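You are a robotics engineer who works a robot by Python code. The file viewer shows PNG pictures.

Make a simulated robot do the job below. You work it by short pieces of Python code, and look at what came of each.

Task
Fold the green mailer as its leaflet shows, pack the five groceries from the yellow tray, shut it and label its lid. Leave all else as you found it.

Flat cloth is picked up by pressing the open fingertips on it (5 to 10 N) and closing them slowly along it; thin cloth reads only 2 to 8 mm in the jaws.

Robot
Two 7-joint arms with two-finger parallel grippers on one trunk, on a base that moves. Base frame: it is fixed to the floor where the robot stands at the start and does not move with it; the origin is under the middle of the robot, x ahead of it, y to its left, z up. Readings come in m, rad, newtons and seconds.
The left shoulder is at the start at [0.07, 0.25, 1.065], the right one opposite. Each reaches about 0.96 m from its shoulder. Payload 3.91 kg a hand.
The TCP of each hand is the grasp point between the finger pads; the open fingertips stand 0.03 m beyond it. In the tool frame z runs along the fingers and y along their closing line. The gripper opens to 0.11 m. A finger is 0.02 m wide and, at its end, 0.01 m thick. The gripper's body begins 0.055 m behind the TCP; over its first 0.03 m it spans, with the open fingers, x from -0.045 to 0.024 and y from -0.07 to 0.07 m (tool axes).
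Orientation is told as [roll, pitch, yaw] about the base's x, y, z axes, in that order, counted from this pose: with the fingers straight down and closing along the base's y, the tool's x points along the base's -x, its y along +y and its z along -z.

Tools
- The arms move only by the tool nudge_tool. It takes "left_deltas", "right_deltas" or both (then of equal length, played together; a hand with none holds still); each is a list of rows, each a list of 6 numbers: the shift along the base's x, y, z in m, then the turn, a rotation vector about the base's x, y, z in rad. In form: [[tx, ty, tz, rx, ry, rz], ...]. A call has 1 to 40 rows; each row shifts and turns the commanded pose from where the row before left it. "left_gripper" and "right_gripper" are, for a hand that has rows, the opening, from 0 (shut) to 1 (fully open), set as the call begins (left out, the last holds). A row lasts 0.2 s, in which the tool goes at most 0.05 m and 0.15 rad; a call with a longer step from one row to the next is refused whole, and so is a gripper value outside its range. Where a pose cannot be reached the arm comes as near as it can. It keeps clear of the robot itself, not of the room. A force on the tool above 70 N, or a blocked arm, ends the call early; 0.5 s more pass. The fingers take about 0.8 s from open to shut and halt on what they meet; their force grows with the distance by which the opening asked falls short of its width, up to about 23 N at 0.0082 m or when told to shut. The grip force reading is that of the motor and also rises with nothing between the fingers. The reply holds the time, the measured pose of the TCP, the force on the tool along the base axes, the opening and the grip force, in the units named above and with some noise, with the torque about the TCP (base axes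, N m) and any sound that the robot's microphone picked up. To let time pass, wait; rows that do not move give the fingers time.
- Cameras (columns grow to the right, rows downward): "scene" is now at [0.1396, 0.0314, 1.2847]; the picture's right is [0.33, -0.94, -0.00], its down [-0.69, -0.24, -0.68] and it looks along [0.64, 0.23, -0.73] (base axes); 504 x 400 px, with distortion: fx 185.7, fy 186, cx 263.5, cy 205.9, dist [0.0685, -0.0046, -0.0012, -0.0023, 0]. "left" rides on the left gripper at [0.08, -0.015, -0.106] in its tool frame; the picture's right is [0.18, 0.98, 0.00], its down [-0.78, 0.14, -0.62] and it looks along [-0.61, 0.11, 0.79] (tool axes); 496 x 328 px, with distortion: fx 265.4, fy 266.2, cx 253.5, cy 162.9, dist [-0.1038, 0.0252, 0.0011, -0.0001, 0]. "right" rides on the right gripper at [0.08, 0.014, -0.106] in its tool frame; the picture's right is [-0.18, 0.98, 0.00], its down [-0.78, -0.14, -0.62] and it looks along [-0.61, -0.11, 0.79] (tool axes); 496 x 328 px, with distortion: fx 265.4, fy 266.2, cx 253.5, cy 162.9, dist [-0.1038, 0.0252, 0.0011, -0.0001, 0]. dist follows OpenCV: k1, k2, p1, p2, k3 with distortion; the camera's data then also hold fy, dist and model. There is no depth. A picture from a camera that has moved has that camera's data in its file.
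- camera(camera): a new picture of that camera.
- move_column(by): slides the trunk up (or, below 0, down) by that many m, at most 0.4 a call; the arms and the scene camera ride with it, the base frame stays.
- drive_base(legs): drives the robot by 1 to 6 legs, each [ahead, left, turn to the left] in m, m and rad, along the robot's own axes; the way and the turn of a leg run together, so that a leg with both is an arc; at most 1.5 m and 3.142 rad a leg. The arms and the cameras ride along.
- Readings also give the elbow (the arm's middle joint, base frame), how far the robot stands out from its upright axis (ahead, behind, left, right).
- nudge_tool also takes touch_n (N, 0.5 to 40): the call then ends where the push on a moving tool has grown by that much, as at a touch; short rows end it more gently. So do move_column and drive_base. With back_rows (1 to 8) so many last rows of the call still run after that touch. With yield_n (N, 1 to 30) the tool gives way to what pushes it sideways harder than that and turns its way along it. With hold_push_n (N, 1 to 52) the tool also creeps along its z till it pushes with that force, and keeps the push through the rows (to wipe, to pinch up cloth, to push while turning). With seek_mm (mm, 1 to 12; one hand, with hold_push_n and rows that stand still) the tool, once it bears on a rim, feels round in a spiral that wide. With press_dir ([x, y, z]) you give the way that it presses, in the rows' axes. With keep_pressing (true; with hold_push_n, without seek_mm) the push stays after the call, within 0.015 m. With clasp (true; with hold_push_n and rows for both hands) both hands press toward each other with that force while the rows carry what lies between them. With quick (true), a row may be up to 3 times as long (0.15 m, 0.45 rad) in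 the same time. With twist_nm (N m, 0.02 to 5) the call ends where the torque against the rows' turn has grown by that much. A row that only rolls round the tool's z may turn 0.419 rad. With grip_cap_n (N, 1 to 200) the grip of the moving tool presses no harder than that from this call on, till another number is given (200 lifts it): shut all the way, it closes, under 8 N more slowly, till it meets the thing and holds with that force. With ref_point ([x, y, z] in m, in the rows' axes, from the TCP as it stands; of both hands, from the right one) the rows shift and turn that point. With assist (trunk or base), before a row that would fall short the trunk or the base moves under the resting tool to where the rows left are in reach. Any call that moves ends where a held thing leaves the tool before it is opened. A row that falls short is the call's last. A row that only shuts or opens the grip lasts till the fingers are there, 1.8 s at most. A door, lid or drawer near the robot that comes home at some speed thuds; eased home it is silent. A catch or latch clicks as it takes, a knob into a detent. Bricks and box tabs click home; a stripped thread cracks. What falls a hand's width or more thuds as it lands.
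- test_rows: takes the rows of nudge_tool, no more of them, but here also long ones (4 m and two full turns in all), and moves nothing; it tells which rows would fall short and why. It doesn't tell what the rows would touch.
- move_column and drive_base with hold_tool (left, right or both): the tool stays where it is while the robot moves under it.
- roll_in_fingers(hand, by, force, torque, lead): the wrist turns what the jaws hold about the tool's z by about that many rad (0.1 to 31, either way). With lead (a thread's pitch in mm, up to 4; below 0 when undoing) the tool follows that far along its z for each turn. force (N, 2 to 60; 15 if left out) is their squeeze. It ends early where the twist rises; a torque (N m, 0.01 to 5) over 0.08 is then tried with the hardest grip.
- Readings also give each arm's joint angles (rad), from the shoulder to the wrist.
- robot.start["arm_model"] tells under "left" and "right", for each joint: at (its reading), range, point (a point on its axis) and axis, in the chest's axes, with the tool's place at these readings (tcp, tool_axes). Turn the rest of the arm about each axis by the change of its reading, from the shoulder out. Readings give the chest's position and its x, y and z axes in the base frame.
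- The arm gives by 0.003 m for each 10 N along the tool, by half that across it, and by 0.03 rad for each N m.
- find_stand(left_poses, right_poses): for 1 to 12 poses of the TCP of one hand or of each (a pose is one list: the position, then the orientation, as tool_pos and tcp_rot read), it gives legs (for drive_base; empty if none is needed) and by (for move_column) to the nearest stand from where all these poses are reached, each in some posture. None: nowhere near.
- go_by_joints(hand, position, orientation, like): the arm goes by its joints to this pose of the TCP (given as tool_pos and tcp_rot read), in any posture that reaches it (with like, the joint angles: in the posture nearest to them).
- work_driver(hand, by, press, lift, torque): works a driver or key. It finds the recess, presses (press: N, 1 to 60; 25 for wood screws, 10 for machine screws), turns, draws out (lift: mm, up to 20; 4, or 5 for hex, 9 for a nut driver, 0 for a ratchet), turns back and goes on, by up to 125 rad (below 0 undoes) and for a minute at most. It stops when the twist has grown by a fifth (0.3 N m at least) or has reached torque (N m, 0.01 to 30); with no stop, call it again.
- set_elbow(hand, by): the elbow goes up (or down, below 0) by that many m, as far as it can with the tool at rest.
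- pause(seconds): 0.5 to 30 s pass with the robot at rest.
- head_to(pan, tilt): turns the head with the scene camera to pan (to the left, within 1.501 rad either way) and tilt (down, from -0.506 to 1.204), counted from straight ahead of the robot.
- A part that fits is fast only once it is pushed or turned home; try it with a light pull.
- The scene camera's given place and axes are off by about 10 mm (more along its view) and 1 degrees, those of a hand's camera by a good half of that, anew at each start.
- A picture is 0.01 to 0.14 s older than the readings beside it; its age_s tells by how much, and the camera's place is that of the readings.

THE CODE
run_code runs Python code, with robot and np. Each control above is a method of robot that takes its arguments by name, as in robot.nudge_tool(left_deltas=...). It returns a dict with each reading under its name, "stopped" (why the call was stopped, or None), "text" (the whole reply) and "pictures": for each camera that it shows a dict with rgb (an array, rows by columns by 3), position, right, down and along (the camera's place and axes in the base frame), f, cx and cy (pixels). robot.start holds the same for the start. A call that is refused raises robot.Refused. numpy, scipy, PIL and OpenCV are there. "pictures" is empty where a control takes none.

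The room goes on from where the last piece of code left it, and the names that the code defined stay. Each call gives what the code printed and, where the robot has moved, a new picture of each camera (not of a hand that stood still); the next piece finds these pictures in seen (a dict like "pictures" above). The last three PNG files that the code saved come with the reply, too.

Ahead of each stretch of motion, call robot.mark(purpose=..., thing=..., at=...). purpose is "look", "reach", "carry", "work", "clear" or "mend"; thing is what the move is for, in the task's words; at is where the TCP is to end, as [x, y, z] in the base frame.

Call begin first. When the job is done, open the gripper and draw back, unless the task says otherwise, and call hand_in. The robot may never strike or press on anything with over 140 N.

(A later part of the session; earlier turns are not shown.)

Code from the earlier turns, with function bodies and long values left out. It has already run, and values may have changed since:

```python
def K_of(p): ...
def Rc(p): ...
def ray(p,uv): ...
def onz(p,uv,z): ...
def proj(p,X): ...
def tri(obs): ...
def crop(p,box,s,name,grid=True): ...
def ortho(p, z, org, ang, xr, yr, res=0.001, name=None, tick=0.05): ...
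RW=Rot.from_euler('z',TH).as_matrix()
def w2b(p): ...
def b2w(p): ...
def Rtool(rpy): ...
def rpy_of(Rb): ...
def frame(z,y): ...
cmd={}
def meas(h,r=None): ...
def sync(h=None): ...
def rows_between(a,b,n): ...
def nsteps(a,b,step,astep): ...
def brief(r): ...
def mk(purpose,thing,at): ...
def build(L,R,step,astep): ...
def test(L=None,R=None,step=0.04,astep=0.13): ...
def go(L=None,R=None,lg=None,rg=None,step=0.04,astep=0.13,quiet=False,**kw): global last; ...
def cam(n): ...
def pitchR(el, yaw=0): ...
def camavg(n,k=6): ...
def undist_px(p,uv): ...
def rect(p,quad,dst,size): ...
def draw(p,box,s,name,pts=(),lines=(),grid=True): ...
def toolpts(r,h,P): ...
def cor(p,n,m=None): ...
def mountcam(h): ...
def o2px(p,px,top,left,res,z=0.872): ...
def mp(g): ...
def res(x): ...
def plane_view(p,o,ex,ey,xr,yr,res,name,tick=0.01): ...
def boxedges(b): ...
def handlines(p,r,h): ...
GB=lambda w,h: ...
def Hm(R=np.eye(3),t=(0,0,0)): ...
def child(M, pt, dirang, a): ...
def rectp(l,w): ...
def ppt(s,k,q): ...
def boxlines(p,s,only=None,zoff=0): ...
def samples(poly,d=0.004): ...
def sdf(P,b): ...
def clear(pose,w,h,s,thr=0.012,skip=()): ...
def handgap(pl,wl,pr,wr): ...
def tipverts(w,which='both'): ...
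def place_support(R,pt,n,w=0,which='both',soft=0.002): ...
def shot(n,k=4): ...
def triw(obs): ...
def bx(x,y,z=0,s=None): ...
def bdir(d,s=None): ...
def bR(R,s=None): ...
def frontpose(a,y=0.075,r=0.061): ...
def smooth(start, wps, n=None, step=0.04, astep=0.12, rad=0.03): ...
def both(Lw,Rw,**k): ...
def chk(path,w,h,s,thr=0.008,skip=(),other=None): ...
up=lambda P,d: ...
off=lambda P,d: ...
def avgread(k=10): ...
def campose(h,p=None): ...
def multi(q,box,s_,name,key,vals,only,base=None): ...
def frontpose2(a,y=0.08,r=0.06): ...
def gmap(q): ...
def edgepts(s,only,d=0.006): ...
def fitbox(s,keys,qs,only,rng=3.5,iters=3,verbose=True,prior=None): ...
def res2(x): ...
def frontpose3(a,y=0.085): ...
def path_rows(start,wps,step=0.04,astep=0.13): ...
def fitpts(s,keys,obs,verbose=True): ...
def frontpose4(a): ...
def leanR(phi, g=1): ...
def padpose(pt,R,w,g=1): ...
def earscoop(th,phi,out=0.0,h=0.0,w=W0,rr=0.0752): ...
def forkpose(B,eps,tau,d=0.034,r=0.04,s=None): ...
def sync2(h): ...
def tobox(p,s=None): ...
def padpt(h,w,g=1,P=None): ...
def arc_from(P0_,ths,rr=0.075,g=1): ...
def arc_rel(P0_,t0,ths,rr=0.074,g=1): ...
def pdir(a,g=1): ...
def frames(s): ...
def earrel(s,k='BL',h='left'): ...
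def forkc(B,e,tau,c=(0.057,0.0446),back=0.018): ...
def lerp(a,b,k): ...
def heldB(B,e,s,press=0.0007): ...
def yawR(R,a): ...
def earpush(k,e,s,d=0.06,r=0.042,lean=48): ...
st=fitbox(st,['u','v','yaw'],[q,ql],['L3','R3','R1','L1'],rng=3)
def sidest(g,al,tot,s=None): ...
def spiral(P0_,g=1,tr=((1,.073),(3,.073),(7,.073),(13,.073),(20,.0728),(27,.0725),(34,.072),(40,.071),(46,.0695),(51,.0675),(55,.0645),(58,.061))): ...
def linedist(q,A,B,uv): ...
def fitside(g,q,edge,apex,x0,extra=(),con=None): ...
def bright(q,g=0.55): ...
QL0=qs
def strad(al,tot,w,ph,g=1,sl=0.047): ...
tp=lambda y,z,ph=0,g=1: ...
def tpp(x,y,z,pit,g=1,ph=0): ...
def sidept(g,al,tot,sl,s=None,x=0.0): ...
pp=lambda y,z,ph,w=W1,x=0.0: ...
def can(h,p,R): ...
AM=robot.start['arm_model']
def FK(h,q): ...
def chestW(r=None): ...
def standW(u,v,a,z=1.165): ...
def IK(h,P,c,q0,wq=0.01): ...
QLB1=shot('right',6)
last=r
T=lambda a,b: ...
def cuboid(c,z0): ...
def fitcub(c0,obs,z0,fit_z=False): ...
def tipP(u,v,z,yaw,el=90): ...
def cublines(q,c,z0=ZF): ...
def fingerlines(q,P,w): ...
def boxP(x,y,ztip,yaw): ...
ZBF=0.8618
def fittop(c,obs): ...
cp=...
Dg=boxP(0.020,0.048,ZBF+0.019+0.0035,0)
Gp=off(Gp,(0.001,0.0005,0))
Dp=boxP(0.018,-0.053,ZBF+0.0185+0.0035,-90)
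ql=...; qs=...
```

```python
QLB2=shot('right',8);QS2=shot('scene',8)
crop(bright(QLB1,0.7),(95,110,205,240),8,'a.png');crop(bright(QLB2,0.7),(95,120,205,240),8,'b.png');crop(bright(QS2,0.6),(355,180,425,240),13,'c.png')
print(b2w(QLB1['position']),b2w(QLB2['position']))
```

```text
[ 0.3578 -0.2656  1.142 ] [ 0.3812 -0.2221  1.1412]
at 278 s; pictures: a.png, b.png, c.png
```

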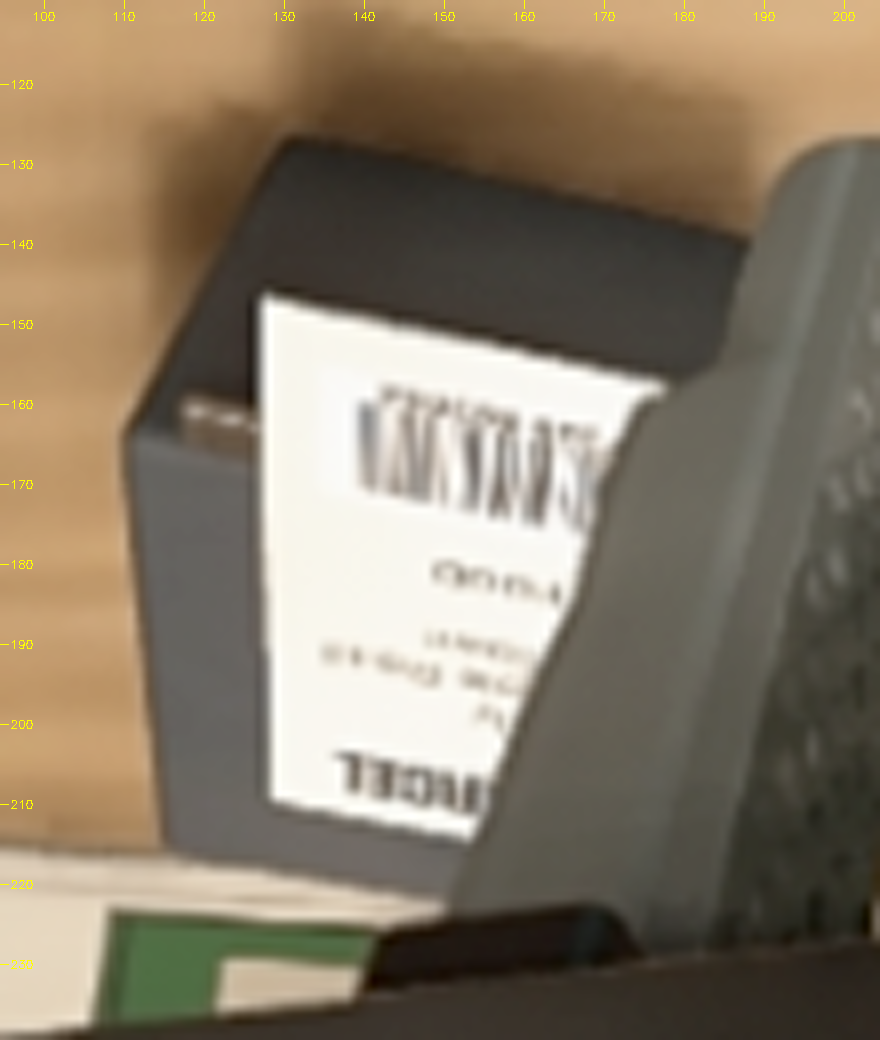

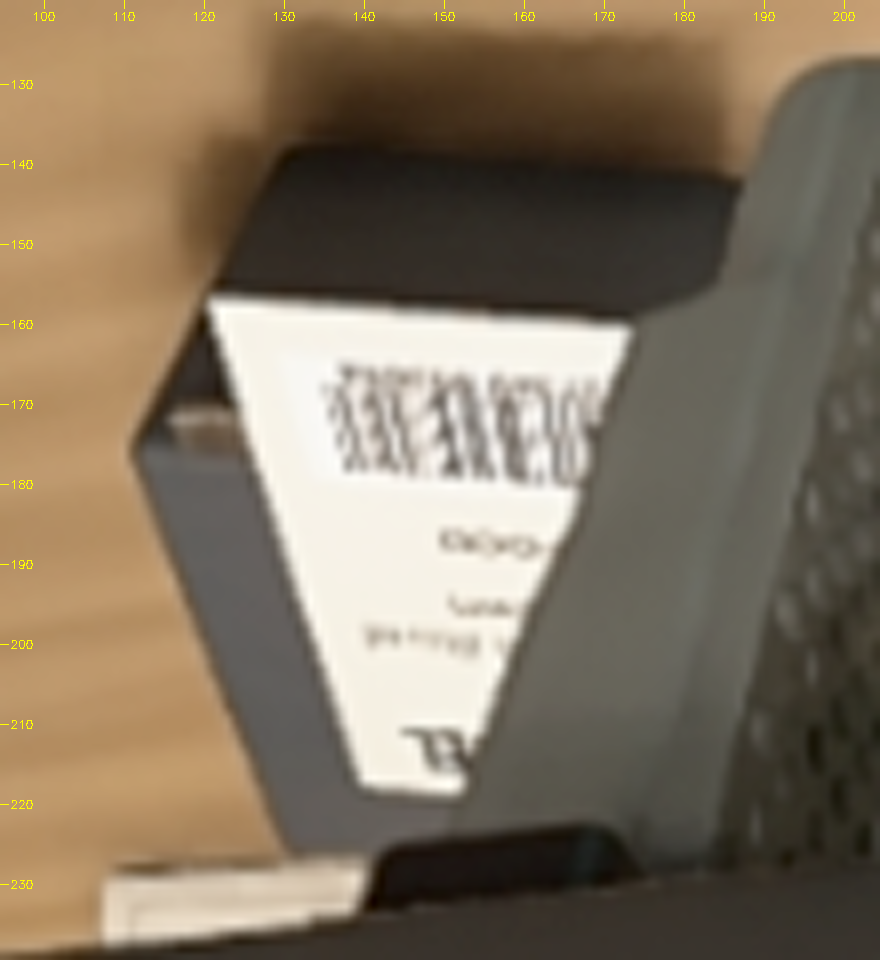

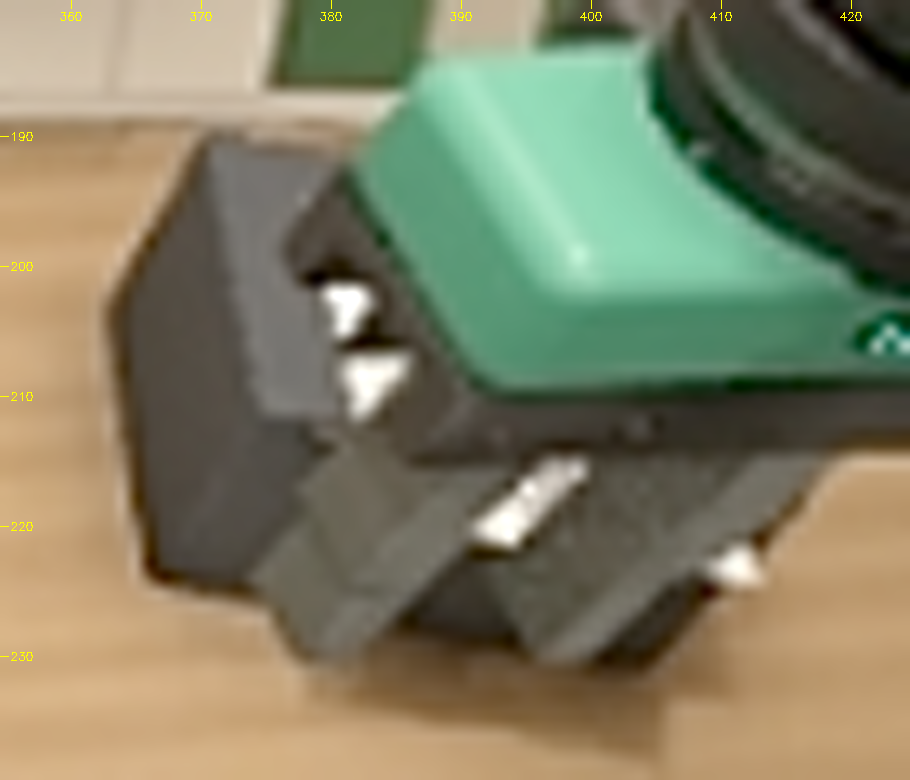

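```python
print('near right',triw([(QLB1,(127,145.8)),(QLB2,(120.3,156.3)),(QL0,(412.6,225.6))]))
print('far right',triw([(QLB1,(128.3,209.5)),(QLB2,(139.5,217.8)),(QL0,(410.5,200.6))]))
print('block top NR',triw([(QLB1,(109.8,163.5)),(QLB2,(110.6,176)),(QL0,(419.6,220.4))]),'foot NR',triw([(QLB1,(130,126.3)),(QLB2,(130,137.7)),(QL0,(406,234.2))]))
print('peel edge R',triw([(QLB1,(117.3,159.8)),(QLB2,(115.5,171)),(QL0,(416.3,221.3))]))
zl=triw([(QLB1,(127,145.8)),(QLB2,(120.3,156.3)),(QL0,(412.6,225.6))])[0][2]
LC=np.array([b2w(onz(QL0,uv,zl)[0]) for uv in[(382.4,217.3),(412.6,225.6),(410.5,200.6),(383.5,194.2)]]);print(LC.round(4),[np.linalg.norm(LC[i]-LC[(i+1)%4]).round(4) for i in range(4)])
print([b2w(onz(QL0,uv,zl-0.001)[0]).round(4) for uv in[(375.3,208),(419.6,220.4),(417,198),(377,188)]])
```

```text
near right (array([ 0.52  , -0.411 ,  0.9357]), [array([0.2, 1. ]), array([-0.5,  0.1]), array([-0.2,  0.3])])
far right (array([ 0.629 , -0.4598,  0.9329]), [array([-0.1,  0.1]), array([0.2, 0.1]), array([0. , 0.1])])
block top NR (array([ 0.5466, -0.4465,  0.9303]), [array([-0.2,  0.5]), array([-0.1, -0.3]), array([-0.1,  0. ])]) foot NR (array([ 0.5468, -0.4463,  0.8587]), [array([0.1, 0.1]), array([-0.1, -0. ]), array([-0.,  0.])])
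peel edge R (array([ 0.539 , -0.4319,  0.9338]), [array([0. , 0.5]), array([-0.,  0.]), array([-0. ,  0.2])])
[[ 0.5498 -0.3409  0.9357]
 [ 0.5213 -0.4121  0.9357]
 [ 0.6266 -0.4572  0.9357]
 [ 0.6557 -0.3852  0.9357]] [np.float64(0.0768), np.float64(0.1145), np.float64(0.0776), np.float64(0.1148)]
[array([ 0.5896, -0.3352,  0.9347]), array([ 0.543 , -0.4424,  0.9347]), array([ 0.6409, -0.4844,  0.9347]), array([ 0.6892, -0.3768,  0.9347])]
at 278 s; pictures: none, as the robot has not moved
```

```python
st.update(B=88,F=87,lid=-2)
def lidst(th,ph=None,tau=None,s=None):
    s=dict(s or st);s['lid']=th+(90-s['B'])   # th: lid's lean forward from upright
    if ph is not None: s['DL']=s['DR']=ph
    if tau is not None: s['T']=tau
    return s
def flappose(g,th,ph,d=0.048,h=0.108,tilt=8,s=None):
    M=frames(lidst(th,s=s))['lid'][0];eh=M[:3,0];ey=M[:3,1];en=M[:3,2];f=np.radians(ph)
    ed=g*np.cos(f)*ey+np.sin(f)*en;t=np.radians(tilt)
    z=-(np.cos(t)*eh+np.sin(t)*ed);x=np.cos(t)*ed-np.sin(t)*eh;R=np.array([x,np.cross(z,x),z]).T
    tip=M[:3,3]+g*0.1125*ey+d*ed+h*eh
    return (tip-0.03*z,R)
print(flappose(1,0,90)[1].round(2),flappose(1,0,0)[0].round(3),flappose(-1,0,0)[0].round(3),flappose(1,55,97)[0].round(3))
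def labelR(heading,el,side): # fingers along heading, el below level, jaws vertical; side=+1: camera on the left
    a=np.radians(heading);e=np.radians(el);z=np.array([np.cos(e)*np.cos(a),np.cos(e)*np.sin(a),-np.sin(e)]);x=side*np.array([-np.sin(a),np.cos(a),0])
    return np.array([x,np.cross(z,x),z]).T
key={'left':[('flap0',flappose(1,-4,0)),('flap97',flappose(1,0,97)),('flap55',flappose(1,55,97)),('lidtop',boxP(0.03,0.05,0.97,0)),('lblpress',boxP(0.04,-0.02,0.94,-60))],
 'right':[('flap0',flappose(-1,-4,0)),('flap15',flappose(-1,-4,15)),('flap97',flappose(-1,0,97)),('flap55',flappose(-1,55,97)),('tuck0',tipP(0.44,0.03,1.06,0,55)),('tuck110',tipP(0.465,0.03,0.96,0,55)),
          ('labL',(np.array([0.521,-0.37,0.934]),labelR(-23,0,1))),('labR',(np.array([0.521,-0.37,0.934]),labelR(-23,0,-1))),('putL',(np.array([0.46,0.03,0.955]),labelR(-3,10,1))),('putR',(np.array([0.46,0.03,0.955]),labelR(-3,10,-1)))]}
for S_ in[(0,0.0,0),(-0.06,0.0,0),(-0.06,-0.05,0)]:
    print('stand',S_)
    for h in key:
        q=np.array(last[h+'_joint angles'])
        for n,P in key[h]:
            q2,e,m,pts=IK(h,P,standW(*S_),q);print('  %-5s %-8s err %.3f margin %.2f'%(h,n,e,m),q2.round(2),'elbow',pts[3].round(2))
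            if n!='labL' and n!='putL': q=q2
```

```text
[[-0.99  0.05  0.14]
 [ 0.05  1.   -0.01]
 [-0.14  0.   -0.99]] [0.625 0.21  1.074] [ 0.609 -0.119  1.074] [0.48  0.158 0.973]
stand (0, 0.0, 0)
  left  flap0    err 0.000 margin 0.34 [ 1.68  0.69 -1.5   1.5   1.8  -1.67 -0.78] elbow [0.38 0.49 1.2 ]
  left  flap97   err 0.000 margin 0.39 [ 1.75  0.68 -1.55  1.85  1.61 -1.62  1.24] elbow [0.38 0.48 1.22]
  left  flap55   err 0.000 margin 0.01 [ 1.38  0.82 -1.8   2.51  0.11 -1.63  1.84] elbow [0.35 0.53 1.11]
  left  lidtop   err 0.000 margin 0.20 [ 1.38  0.51 -1.27  1.76  1.45 -1.81  1.16] elbow [0.42 0.43 1.11]
  left  lblpress err 0.000 margin 0.28 [ 1.4   0.36 -1.36  1.65  1.42 -1.73  0.17] elbow [0.44 0.37 1.1 ]
  right flap0    err 0.901 margin 0.00 [ 1.61  0.56 -1.38  1.77 -1.57  1.65 -3.  ] elbow [ 0.42 -0.45  1.18]
  right flap15   err 0.464 margin 0.00 [ 1.51  0.54 -1.24  1.72 -1.57  1.77 -3.  ] elbow [ 0.42 -0.44  1.15]
  right flap97   err 0.000 margin 0.15 [ 1.52  0.42 -1.26  1.78 -1.7   1.85 -1.66] elbow [ 0.44 -0.4   1.16]
  right flap55   err 0.000 margin 0.00 [ 1.45  0.38 -1.84  2.36 -2.86  1.95 -1.08] elbow [ 0.44 -0.38  1.11]
  right tuck0    err 0.000 margin 0.00 [ 1.55  0.17 -1.33  2.21 -2.03  2.01 -1.28] elbow [ 0.46 -0.3   1.16]
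  right tuck110  err 0.000 margin 0.15 [ 1.43  0.22 -1.53  2.18 -2.27  1.85 -1.3 ] elbow [ 0.46 -0.32  1.11]
  right labL     err 0.570 margin 0.00 [ 1.83  0.65 -2.57  2.24 -2.86  1.97  0.95] elbow [ 0.39 -0.48  1.23]
  right labR     err 0.570 margin 0.00 [ 1.83  0.65 -2.57  2.24 -2.86  1.97 -2.19] elbow [ 0.39 -0.48  1.23]
  right putL     err 0.000 margin 0.00 [ 1.8  -0.18 -2.28  2.16 -2.64  2.01  0.99] elbow [ 0.45 -0.17  1.24]
  right putR     err 0.000 margin 0.00 [ 1.8  -0.18 -2.28  2.16 -2.64  2.01 -2.15] elbow [ 0.45 -0.16  1.24]
stand (-0.06, 0.0, 0)
  left  flap0    err 0.000 margin 0.32 [ 1.68  0.57 -1.5   1.24  1.77 -1.69 -0.92] elbow [0.35 0.45 1.21]
  left  flap97   err 0.000 margin 0.39 [ 1.72  0.61 -1.54  1.64  1.58 -1.62  1.11] elbow [0.34 0.46 1.22]
  left  flap55   err 0.000 margin 0.16 [ 1.34  0.83 -1.7   2.35  0.16 -1.48  1.75] elbow [0.28 0.53 1.1 ]
  left  lidtop   err 0.000 margin 0.19 [ 1.38  0.44 -1.23  1.54  1.38 -1.82  1.  ] elbow [0.37 0.4  1.1 ]
  left  lblpress err 0.000 margin 0.27 [ 1.39  0.29 -1.33  1.43  1.38 -1.73  0.  ] elbow [0.39 0.34 1.1 ]
  right flap0    err 1.019 margin 0.00 [ 1.83  0.53 -1.72  1.69 -1.57  1.35 -3.  ] elbow [ 0.35 -0.44  1.26]
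  right flap15   err 0.664 margin 0.00 [ 1.63  0.51 -1.41  1.58 -1.57  1.62 -3.  ] elbow [ 0.36 -0.43  1.19]
  right flap97   err 0.000 margin 0.31 [ 1.66  0.39 -1.45  1.58 -1.62  1.7  -1.8 ] elbow [ 0.38 -0.39  1.2 ]
  right flap55   err 0.000 margin 0.01 [ 1.47  0.43 -1.81  2.23 -2.86  1.78 -1.16] elbow [ 0.38 -0.4   1.12]
  right tuck0    err 0.000 margin 0.13 [ 1.58  0.23 -1.37  2.09 -2.07  1.88 -1.43] elbow [ 0.4  -0.32  1.18]
  right tuck110  err 0.000 margin 0.27 [ 1.45  0.26 -1.54  2.05 -2.27  1.74 -1.43] elbow [ 0.4  -0.34  1.12]
  right labL     err 0.513 margin 0.00 [ 1.86  0.63 -2.57  2.09 -2.86  1.8   0.9 ] elbow [ 0.33 -0.48  1.24]
  right labR     err 0.513 margin 0.00 [ 1.86  0.63 -2.57  2.09 -2.86  1.8  -2.24] elbow [ 0.33 -0.48  1.24]
  right putL     err 0.000 margin 0.00 [ 1.68  0.   -2.19  2.06 -2.86  1.92  0.73] elbow [ 0.41 -0.24  1.2 ]
  right putR     err 0.000 margin 0.06 [ 1.73 -0.04 -2.23  2.06 -2.8   1.9  -2.34] elbow [ 0.4  -0.22  1.22]
stand (-0.06, -0.05, 0)
  left  flap0    err 0.000 margin 0.30 [ 1.68  0.65 -1.51  1.24  1.77 -1.71 -1.  ] elbow [0.34 0.42 1.2 ]
  left  flap97   err 0.000 margin 0.39 [ 1.72  0.71 -1.54  1.66  1.58 -1.62  1.03] elbow [0.32 0.44 1.22]
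  left  flap55   err 0.000 margin 0.13 [ 1.29  0.99 -1.64  2.38  0.14 -1.36  1.68] elbow [0.23 0.52 1.1 ]
  left  lidtop   err 0.000 margin 0.20 [ 1.38  0.54 -1.24  1.58  1.41 -1.81  0.95] elbow [0.35 0.39 1.11]
  left  lblpress err 0.000 margin 0.28 [ 1.39  0.4  -1.33  1.49  1.4  -1.73 -0.04] elbow [0.38 0.34 1.11]
  right flap0    err 0.969 margin 0.00 [ 1.77  0.44 -1.63  1.62 -1.57  1.41 -3.  ] elbow [ 0.37 -0.45  1.24]
  right flap15   err 0.586 margin 0.00 [ 1.63  0.41 -1.41  1.52 -1.57  1.62 -3.  ] elbow [ 0.38 -0.44  1.19]
  right flap97   err 0.000 margin 0.31 [ 1.66  0.28 -1.45  1.5  -1.63  1.7  -1.76] elbow [ 0.39 -0.39  1.2 ]
  right flap55   err 0.000 margin 0.08 [ 1.51  0.28 -1.84  2.14 -2.78  1.81 -1.09] elbow [ 0.4  -0.39  1.14]
  right tuck0    err 0.000 margin 0.13 [ 1.6   0.11 -1.39  1.98 -2.08  1.87 -1.41] elbow [ 0.41 -0.32  1.18]
  right tuck110  err 0.000 margin 0.27 [ 1.47  0.13 -1.55  1.94 -2.26  1.73 -1.4 ] elbow [ 0.4  -0.33  1.13]
  right labL     err 0.379 margin 0.00 [ 1.83  0.51 -2.57  2.1  -2.86  1.87  0.96] elbow [ 0.35 -0.49  1.24]
  right labR     err 0.379 margin 0.00 [ 1.83  0.51 -2.57  2.1  -2.86  1.87 -2.18] elbow [ 0.35 -0.49  1.24]
  right putL     err 0.000 margin 0.00 [ 1.62 -0.08 -2.11  1.94 -2.86  1.93  0.65] elbow [ 0.4  -0.25  1.18]
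  right putR     err 0.000 margin 0.13 [ 1.73 -0.15 -2.2   1.94 -2.73  1.88 -2.35] elbow [ 0.4  -0.23  1.22]
at 278 s; pictures: none, as the robot has not moved
```

```python
qf=np.array(last['right_joint angles']);qf[4]+=np.pi;qf[5]*=-1;qf[6]+=np.pi
print(qf.round(2),FK('right',qf)[0].round(3),FK('right',last['right_joint angles'])[0].round(3),np.array(AM['right']['range']).round(2).tolist())
for S_ in[(-0.04,0.0,0),(-0.06,-0.04,0)]:
    print('stand',S_);q=qf
    for n,P in key['right']:
        q2,e,m,pts=IK('right',P,standW(*S_),q);print('  %-8s err %.3f margin %.2f'%(n,e,m),q2.round(2),'elbow',pts[3].round(2),'wrist',pts[5].round(2))
        if n!='labL' and n!='putL': q=q2
```

```text
[ 1.55  1.13 -1.34  2.26  1.6  -1.7   1.04] [ 0.445 -0.282 -0.122] [ 0.445 -0.282 -0.122] [[-1.15, 2.97], [-0.4, 2.57], [-2.57, 2.57], [0.03, 2.51], [-2.86, 2.86], [-2.01, 2.01], [-3.0, 3.0]]
stand (-0.04, 0.0, 0)
  flap0    err 0.000 margin 0.26 [ 1.57  0.47 -1.31  1.37  1.66 -1.75 -0.59] elbow [ 0.39 -0.41  1.17] wrist [ 0.63 -0.15  1.26]
  flap15   err 0.000 margin 0.28 [ 1.57  0.5  -1.32  1.45  1.64 -1.73 -0.28] elbow [ 0.39 -0.42  1.17] wrist [ 0.61 -0.14  1.26]
  flap97   err 0.000 margin 0.23 [ 1.59  0.4  -1.35  1.65  1.46 -1.78  1.39] elbow [ 0.4  -0.39  1.18] wrist [ 0.53 -0.05  1.26]
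  flap55   err 0.000 margin 0.16 [ 1.42  0.42 -1.78  2.27  0.25 -1.85  1.96] elbow [ 0.39 -0.4   1.11] wrist [ 0.3  -0.04  1.06]
  tuck0    err 0.000 margin 0.04 [ 1.52  0.21 -1.32  2.13  1.05 -1.97  1.73] elbow [ 0.42 -0.31  1.15] wrist [0.31 0.03 1.24]
  tuck110  err 0.000 margin 0.20 [ 1.4   0.25 -1.49  2.09  0.84 -1.81  1.72] elbow [ 0.41 -0.33  1.1 ] wrist [0.34 0.03 1.14]
  labL     err 0.000 margin 0.00 [ 0.12  0.86 -0.54  2.17 -0.73 -1.19  3.  ] elbow [ 0.08 -0.55  0.9 ] wrist [ 0.35 -0.3   0.93]
  labR     err 0.000 margin 0.00 [ 1.74  0.88 -2.57  2.17 -0.3  -1.75  0.77] elbow [ 0.29 -0.55  1.19] wrist [ 0.35 -0.3   0.93]
  putL     err 0.000 margin 0.08 [ 0.85  0.22 -1.49  2.09 -0.55 -1.84  2.93] elbow [ 0.33 -0.32  0.91] wrist [0.27 0.04 0.99]
  putR     err 0.000 margin 0.00 [ 1.3   0.17 -1.87  2.09 -0.14 -2.01  0.26] elbow [ 0.41 -0.3   1.05] wrist [0.27 0.04 0.99]
stand (-0.06, -0.04, 0)
  flap0    err 0.000 margin 0.27 [ 1.58  0.36 -1.33  1.25  1.64 -1.74 -0.6 ] elbow [ 0.39 -0.41  1.18] wrist [ 0.63 -0.15  1.26]
  flap15   err 0.000 margin 0.29 [ 1.58  0.38 -1.33  1.34  1.63 -1.71 -0.29] elbow [ 0.38 -0.42  1.18] wrist [ 0.61 -0.14  1.26]
  flap97   err 0.000 margin 0.24 [ 1.59  0.29 -1.36  1.52  1.45 -1.77  1.37] elbow [ 0.39 -0.39  1.18] wrist [ 0.53 -0.05  1.26]
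  flap55   err 0.000 margin 0.18 [ 1.45  0.32 -1.78  2.16  0.3  -1.82  1.98] elbow [ 0.39 -0.4   1.11] wrist [ 0.3  -0.04  1.06]
  tuck0    err 0.000 margin 0.08 [ 1.54  0.12 -1.34  2.    1.02 -1.93  1.7 ] elbow [ 0.41 -0.32  1.16] wrist [0.31 0.03 1.24]
  tuck110  err 0.000 margin 0.23 [ 1.41  0.16 -1.5   1.96  0.84 -1.78  1.69] elbow [ 0.4  -0.33  1.11] wrist [0.34 0.03 1.14]
  labL     err 0.000 margin 0.00 [ 0.29  0.82 -0.73  2.12 -0.73 -1.3   3.  ] elbow [ 0.1  -0.57  0.9 ] wrist [ 0.35 -0.3   0.93]
  labR     err 0.000 margin 0.00 [ 1.75  0.72 -2.57  2.12 -0.17 -1.81  0.83] elbow [ 0.31 -0.55  1.21] wrist [ 0.35 -0.3   0.93]
  putL     err 0.000 margin 0.04 [ 0.91  0.13 -1.51  1.97 -0.5  -1.83  2.97] elbow [ 0.32 -0.32  0.92] wrist [0.27 0.04 0.99]
  putR     err 0.000 margin 0.07 [ 1.58 -0.04 -2.09  1.97  0.22 -1.94  0.6 ] elbow [ 0.41 -0.26  1.16] wrist [0.27 0.04 0.99]
at 278 s; pictures: none, as the robot has not moved
```

```python
mk('clear','grocery: pimento',(0.56,0.27,1.04))
go(L=[up(cmd['left'],-0.0015)+(1,)],lg=0.064,quiet=True)
sync2('left')
wp=[boxP(0.008,-0.045,0.965,-90),tipP(0.545,0.27,1.02,-85)]
pl=smooth(cmd['left'],wp,step=0.045,astep=0.14,rad=0.04)
chk(pl,0.064,'left',st,thr=0.006)
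go(L=pl,quiet=True)
QPACK=shot('scene',6)
mk('reach','green mailer: lid flaps',(0.37,0.23,1.05))
r=robot.drive_base(legs=[[-0.127,-0.151,0.203]]);last=r;brief(r);print(r['robot x, y, heading'],b2w(list(r['robot x, y, heading'][:2])+[0]))
sync2('left');sync2('right')
qs=shot('scene',6)
crop(bright(QPACK),(180,140,340,295),6,'a.png')
crop(qs,(60,20,460,120),3,'b.png');crop(QPACK,(50,20,450,120),3,'c.png')
```

```text
t=283.5 stopped=None
 L p=[0.3562 0.2265 1.0522] z=[ 0.  0. -1.] y=[0.96 0.28 0.  ] F=[ 0.5 -0.7  0. ] T=[ 0.02 -0.05  0.  ] w=0.0637 gf=0.0 q=[ 1.78  1.07 -1.56  2.3   1.78 -1.65 -0.05]
 R p=[ 0.3932 -0.3014  1.0491] z=[ 0.1  -0.01 -0.99] y=[-0.1   0.99 -0.02] F=[-0.9 -0.6 -0.2] T=[-0.02 -0.   -0.02] w=0.0324 gf=0.0 q=[ 1.55  1.12 -1.31  2.26 -1.52  1.73 -2.1 ]
[-0.052, -0.0379, 0.3] [-0.0606 -0.0218  0.    ]
at 283 s; pictures: scene, right, left, a.png, b.png, c.png
```

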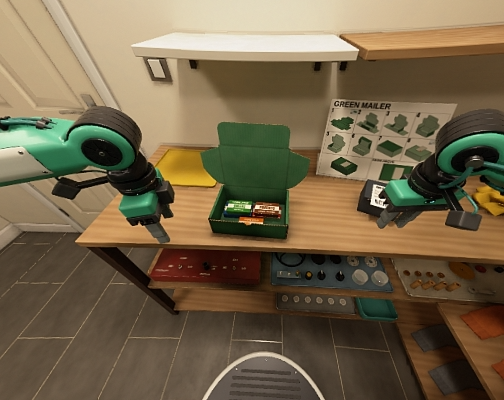

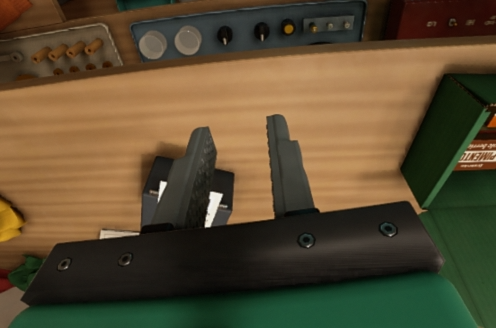

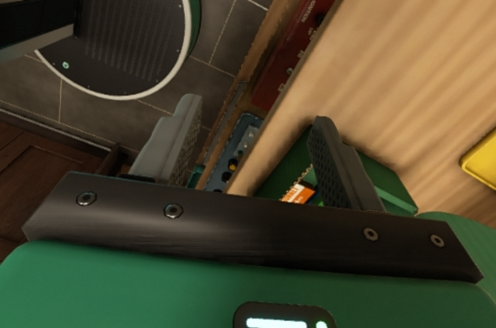

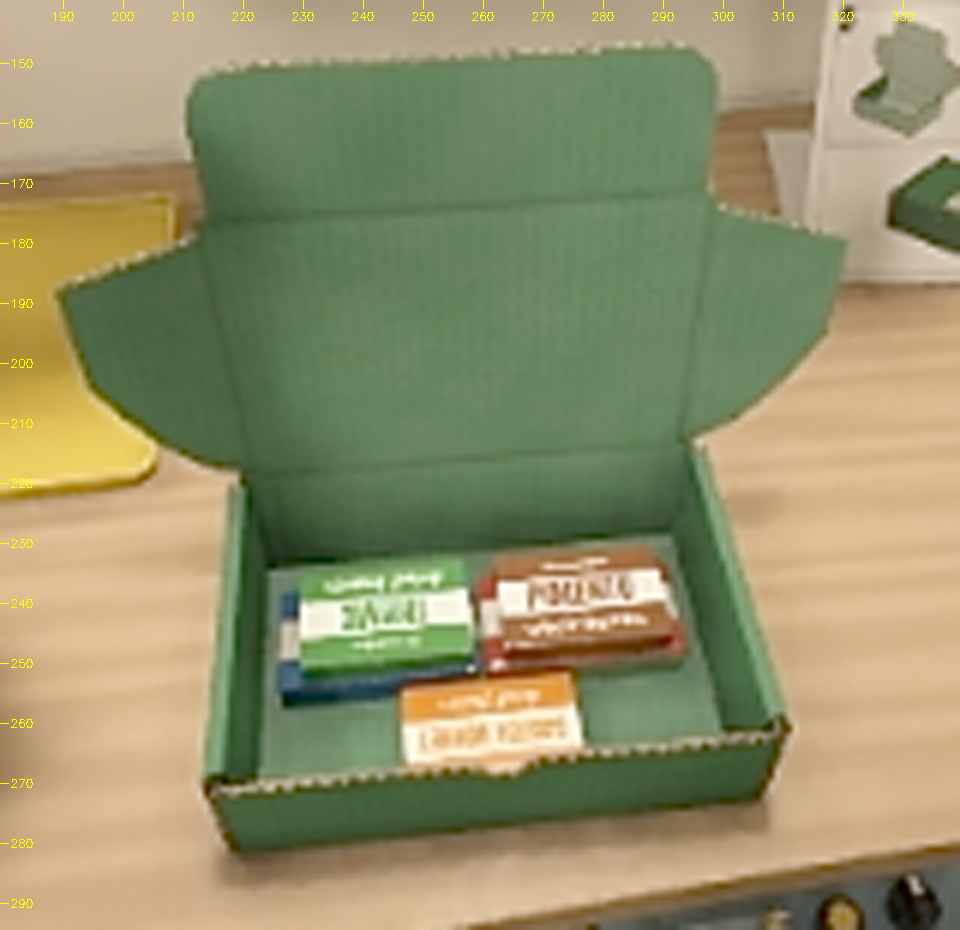

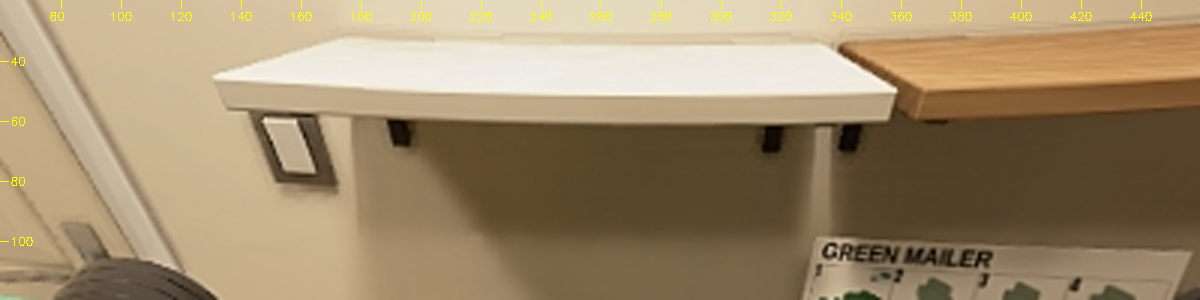

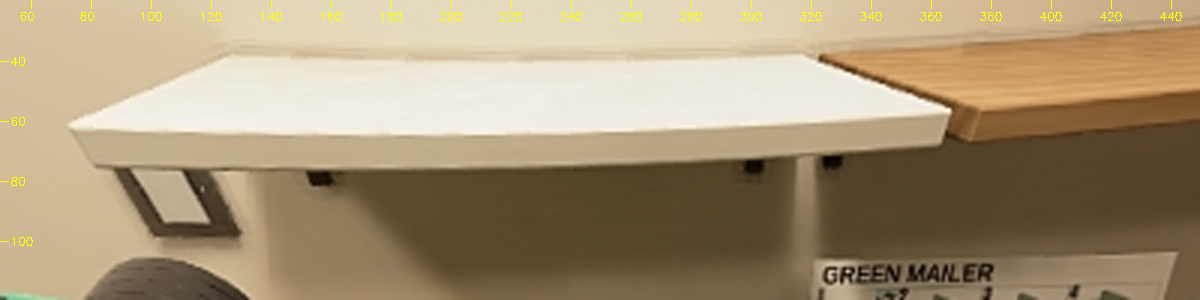

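```python
print('shelf L',triw([(qs,(136,55.7)),(QPACK,(81,74.7))]),'R',triw([(qs,(356.3,60)),(QPACK,(363,67.5))]))
draw(bright(qs),(190,110,320,250),8,'a.png',lines=boxlines(qs,st,only=['F','lid','T','DL','DR']))
crop(bright(qs),(190,110,320,250),8,'b.png')
c=chestW();q0=np.array(last['right_joint angles'])
tgt=tipP(0.49,-0.21,1.10,65)
qf=q0.copy();qf[4]+=np.pi;qf[5]*=-1;qf[6]=0
q1,e,m,pts=IK('right',tgt,c,qf);print(q1.round(2),e,m)
for t in np.linspace(0,1,9):
    p,R,pts,_=FK('right',q0+(q1-q0)*t);print((c[0]+c[1]@p).round(2),(c[1]@R)[:,2].round(2),(c[0]+c[1]@pts[5]).round(2))
```

```text
shelf L (array([0.7439, 0.3668, 1.2757]), [array([-0.3,  0.3]), array([ 0.4, -0.4])]) R (array([ 0.7346, -0.2253,  1.2773]), [array([0., 0.]), array([-0., -0.])])
[ 1.69  0.72 -1.31  1.81  1.74 -1.88  0.01] 2.611612094438298e-05 0.12991451436498824
[ 0.39 -0.3   1.05] [ 0.11 -0.01 -0.99] [ 0.37 -0.3   1.24]
[ 0.38 -0.19  1.09] [-0.07  0.55 -0.83] [ 0.39 -0.29  1.25]
[ 0.38 -0.11  1.18] [-0.12  0.91 -0.39] [ 0.41 -0.28  1.26]
[ 0.44 -0.08  1.28] [0.08 0.99 0.06] [ 0.42 -0.27  1.27]
[ 0.52 -0.1   1.33] [0.46 0.85 0.26] [ 0.44 -0.26  1.28]
[ 0.6  -0.13  1.3 ] [0.79 0.61 0.06] [ 0.45 -0.25  1.29]
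[ 0.62 -0.16  1.22] [ 0.84  0.39 -0.39] [ 0.47 -0.24  1.3 ]
[ 0.58 -0.19  1.15] [ 0.52  0.2  -0.83] [ 0.48 -0.22  1.31]
[ 0.49 -0.21  1.13] [ 0.  0. -1.] [ 0.49 -0.21  1.32]
at 283 s; pictures: a.png, b.png
```

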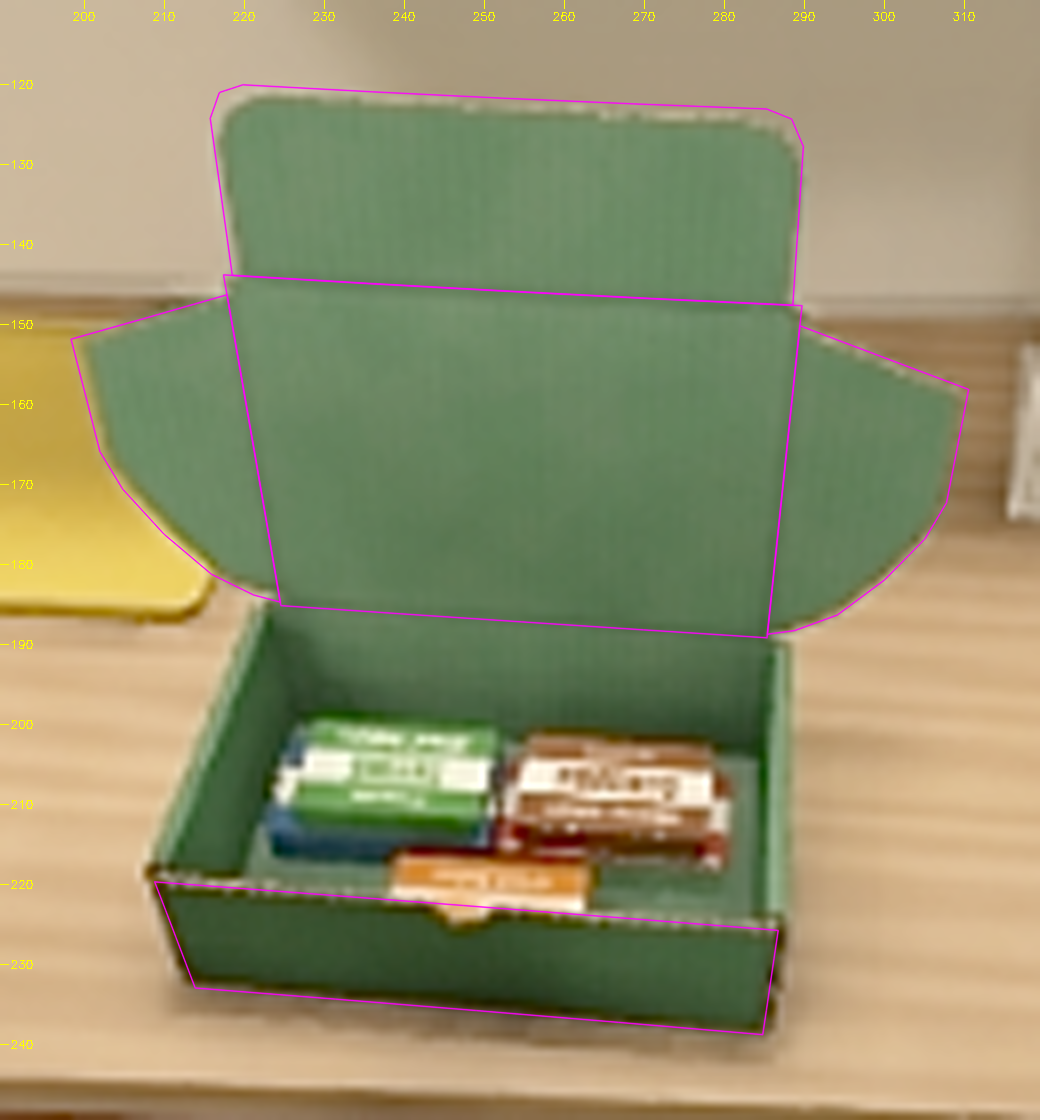

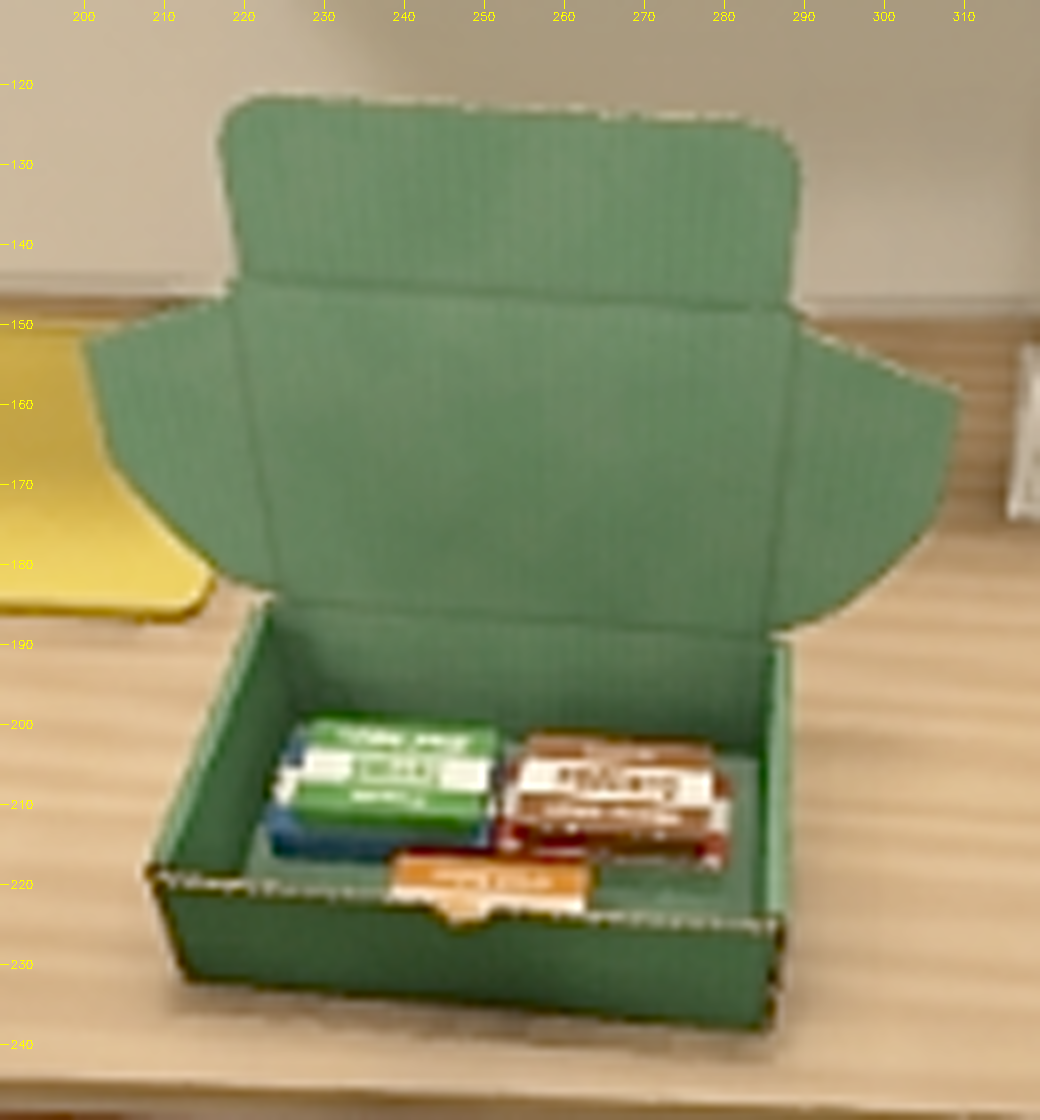

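```python
for n,a,b in[('tuck crease L',(218.7,144.3),(212.3,175.8)),('tuck crease R',(289,148.3),(298.2,171.3)),('flapL corner',(199.4,152),(188.5,187.3)),('flapR corner',(309.8,158.6),(320.7,179.7)),('hinge L',(224,184.3),(220.5,217.7)),('hinge R',(285.6,188.4),(294.3,212.8)),('front top L',(208.2,218.7),(214,271)),('front top R',(287.5,225),(310.5,261))]:
    X,e=triw([(qs,a),(QPACK,b)]);print(n,tobox(X).round(4),e)
tgt=tipP(0.45,-0.23,1.09,65)
q1,e,m,pts=IK('right',tgt,c,qf)
mk('reach','green mailer: right dust flap',tgt[0])
try:
    r=robot.go_by_joints(hand='right',position=[float(x) for x in w2b(tgt[0])],orientation=[float(x) for x in rpy_of(RW@tgt[1])],like=[float(x) for x in q1]);last=r;brief(r);sync2('right')
except robot.Refused as ex: print('refused',ex)
```

```text
tuck crease L [0.1043 0.1125 0.2253] [array([ 0., -0.]), array([-0., -0.])]
tuck crease R [ 0.0903 -0.1105  0.2321] [array([0., 0.]), array([-0., -0.])]
flapL corner [0.094  0.1776 0.2003] [array([ 0.2, -0.1]), array([-0.2,  0.2])]
flapR corner [ 0.0891 -0.1778  0.2003] [array([-0.2,  0.3]), array([ 0.2, -0.3])]
hinge L [0.0925 0.1173 0.0719] [array([ 0.1, -0.1]), array([-0.1,  0.1])]
hinge R [ 0.0723 -0.113   0.089 ] [array([ 0.1, -0.1]), array([-0.1,  0.1])]
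front top L [-0.0833  0.1217  0.0786] [array([-0.,  0.]), array([ 0.1, -0.1])]
front top R [-0.0826 -0.1221  0.0761] [array([-0.2,  0.2]), array([ 0.2, -0.2])]
t=288.6 stopped=None
 L p=[0.3567 0.2288 1.0526] z=[ 0. -0. -1.] y=[0.96 0.28 0.  ] F=[-0.3 -1.1 -0.8] T=[ 0.03 -0.01  0.02] w=0.0637 gf=0.0 q=[ 1.79  1.07 -1.56  2.3   1.78 -1.65 -0.05]
 R p=[ 0.4498 -0.2299  1.12  ] z=[ 0.  0. -1.] y=[-0.91  0.42 -0.  ] F=[-1.5 -0.4 -0.1] T=[ 0.01 -0.02  0.02] w=0.0324 gf=0.1 q=[ 1.76  0.84 -1.4   1.97  1.81 -1.8   0.04]
at 289 s; pictures: scene, right
```

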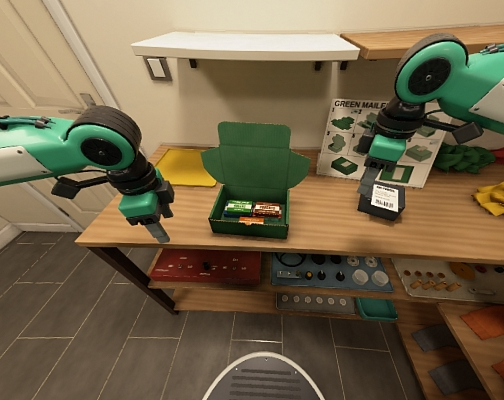

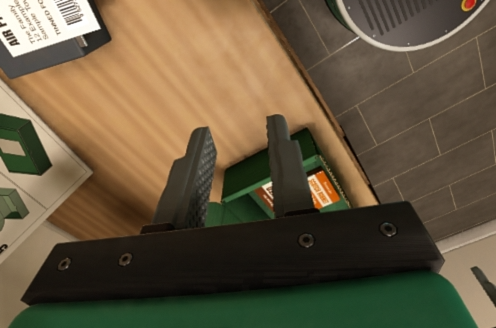

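```python
QLB3=shot('right',6);QS3=shot('scene',6)
TH0=-4.2;DG=0.046;HG=0.106
back=lambda P,d:(P[0]-P[1][:,2]*d,P[1])
gL=flappose(1,TH0,3,DG,HG);gR=flappose(-1,TH0,3,DG,HG)
pL=back(gL,0.042);pR=back(gR,0.042)
pl,pr=both([(np.array([0.52,0.225,1.115]),pL[1]),pL],[pR],step=0.04,astep=0.13)
s=lidst(TH0,0,0)
chk(pl,0.036,'left',s,thr=0.008);chk(pr,0.036,'right',s,thr=0.008)
t=test(L=pl+[gL],R=pr+[gR])
if 'every row' in t['text']:
    mk('reach','green mailer: dust flaps',gL[0])
    go(L=pl,R=pr,lg=0.036,rg=0.036)
    ql=shot('left');qr=shot('right');qs=shot('scene')
    draw(bright(ql,0.7),(60,0,440,230),2.8,'a.png',lines=boxlines(ql,s,only=['lid','DL','T','B','L2']))
    draw(bright(qr,0.7),(60,0,440,230),2.8,'b.png',lines=boxlines(qr,s,only=['lid','DR','T','B','R2']))
```

```text
10 rows: every row is in reach
t=291.4 stopped=None
 L p=[0.6359 0.2135 1.1104] z=[-0.07 -0.14 -0.99] y=[ 1.    0.01 -0.07] F=[-0.7  0.2  0.2] T=[-0.02 -0.    0.02] w=0.0356 gf=0.1 q=[ 1.76  0.6  -1.52  1.23  1.83 -1.74 -0.9 ]
 R p=[ 0.6212 -0.1259  1.1117] z=[-0.06  0.14 -0.99] y=[-0.99  0.1   0.07] F=[-0.9  0.1  0.7] T=[ 0.    0.   -0.01] w=0.0365 gf=0.0 q=[ 1.68  0.42 -1.37  1.29  1.73 -1.76 -0.55]
  left joints allow a turn about the tool's z of: [2.094, -4.014]
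  right joints allow a turn about the tool's z of: [3.665, -2.443]
at 291 s; pictures: scene, right, left, a.png, b.png
```

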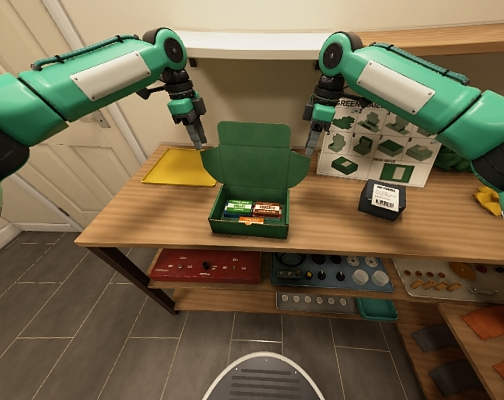

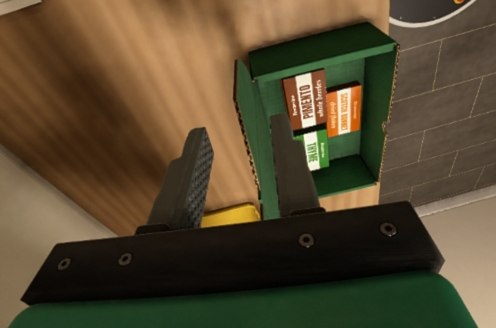

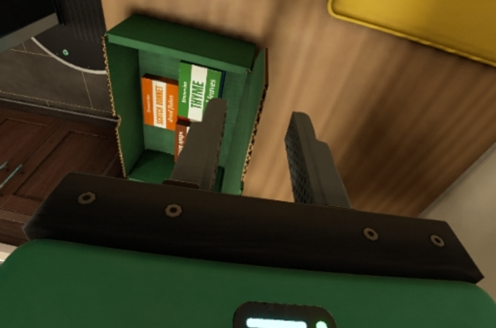

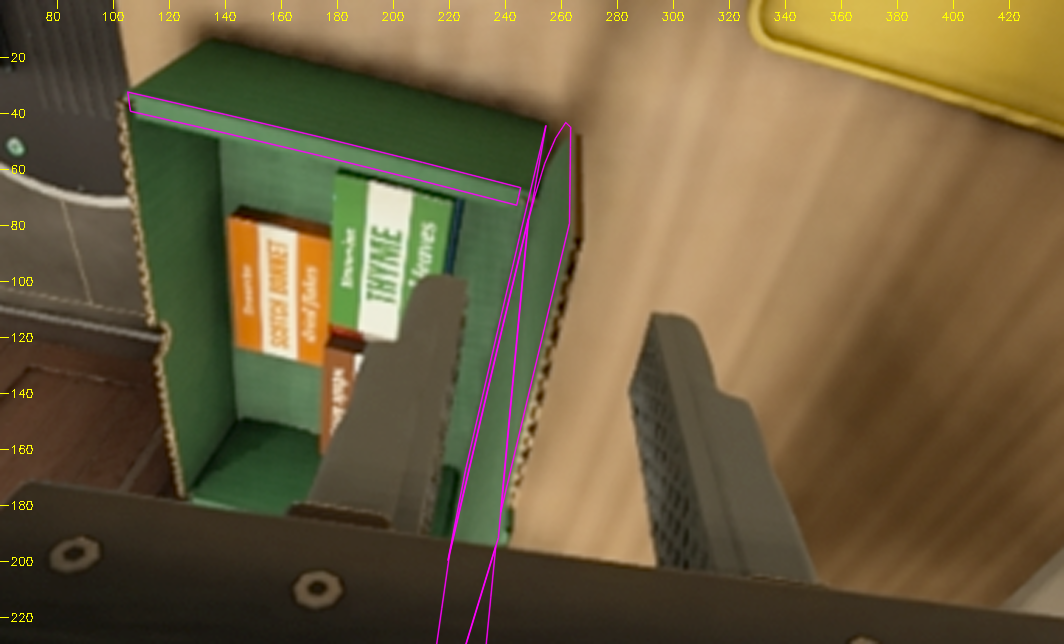

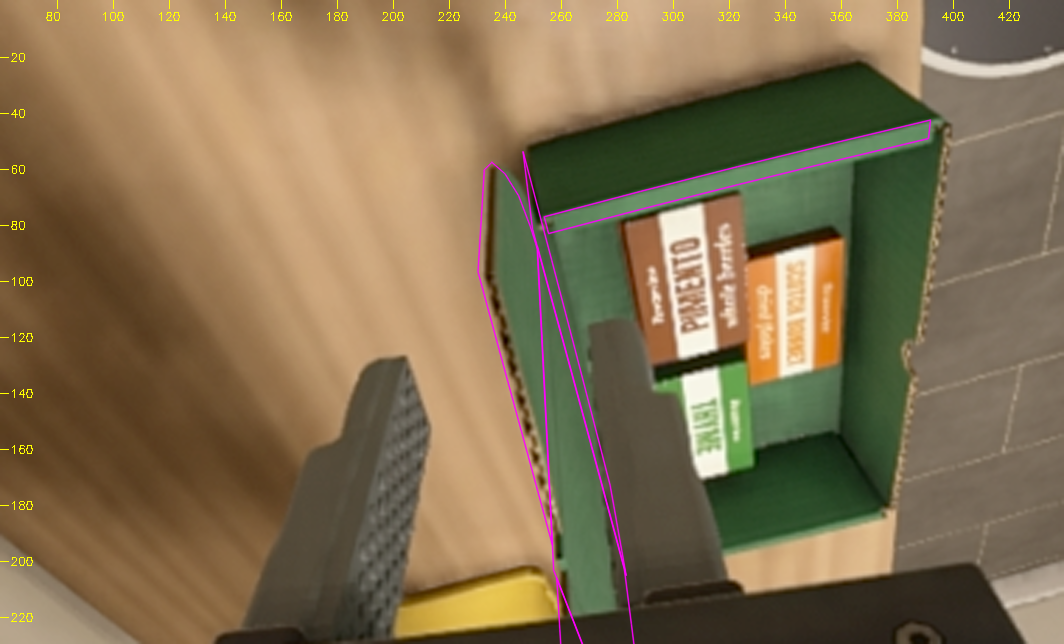

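```python
st['yaw']=-0.056
sync2('left');sync2('right')
gL=flappose(1,TH0,2,DG,HG);gR=flappose(-1,TH0,2,DG,HG)
go(L=[gL+(2,)],R=[gR+(2,)],quiet=True)
print(b2w(last['left_ft_force']).round(1),b2w(last['right_ft_force']).round(1))
go(L=[gL+(2,)],R=[gR+(2,)],lg=0.0,rg=0.0)
phs=np.linspace(2,97,14)[1:];ths=np.interp(phs,[2,97],[TH0,-1])
pl=[flappose(1,t,p,DG,HG)+(1,) for t,p in zip(ths,phs)];pr=[flappose(-1,t,p,DG,HG)+(1,) for t,p in zip(ths,phs)]
th2=np.linspace(-1,55,9)[1:]
pl2=[flappose(1,t,97,DG,HG)+(1,) for t in th2];pr2=[flappose(-1,t,97,DG,HG)+(1,) for t in th2]
for i in(3,7,10,12): 
    s=lidst(ths[i],phs[i],0);print(i,clear(pl[i],0.003,'left',s,0.01,skip=('DL',)),clear(pr[i],0.003,'right',s,0.01,skip=('DR',)))
s=lidst(55,97,0);print(clear(pl2[-1],0.003,'left',s,0.012,skip=('DL',)),handgap(pl2[-1],0.003,pr2[-1],0.003))
t=test(L=pl+pl2,R=pr+pr2)
```

```text
[-0.  -0.1  0.1] [ 0.1 -0.1 -0.4]
t=294.3 stopped=None
 L p=[0.631  0.2071 1.0734] z=[-0.07 -0.13 -0.99] y=[ 1.   -0.02 -0.07] F=[ 1.9 -0.3  0.6] T=[-0.18 -0.09  0.02] w=0.0023 gf=23.1 q=[ 1.71  0.61 -1.53  1.29  1.79 -1.69 -0.89]
 R p=[ 0.6159 -0.1177  1.073 ] z=[-0.06  0.14 -0.99] y=[-0.99  0.09  0.07] F=[ 0.2 -0.1  0.4] T=[-0.13 -0.03  0.06] w=0.0019 gf=22.8 q=[ 1.64  0.43 -1.4   1.33  1.71 -1.7  -0.54]
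  left_mean force: [0.6, 0.25, 0.1]
  right_mean force: [0.18, -0.19, 0.25]
  left joints allow a turn about the tool's z of: [2.094, -4.014]
  right joints allow a turn about the tool's z of: [3.491, -2.443]
3 [] []
7 [] []
10 [] []
12 ['T/bump 7.0'] ['T/bump 7.2']
['T/bump 7.0'] (0.088, 'body', 'body')
21 rows: every row is in reach
at 294 s; pictures: scene, right, left
```

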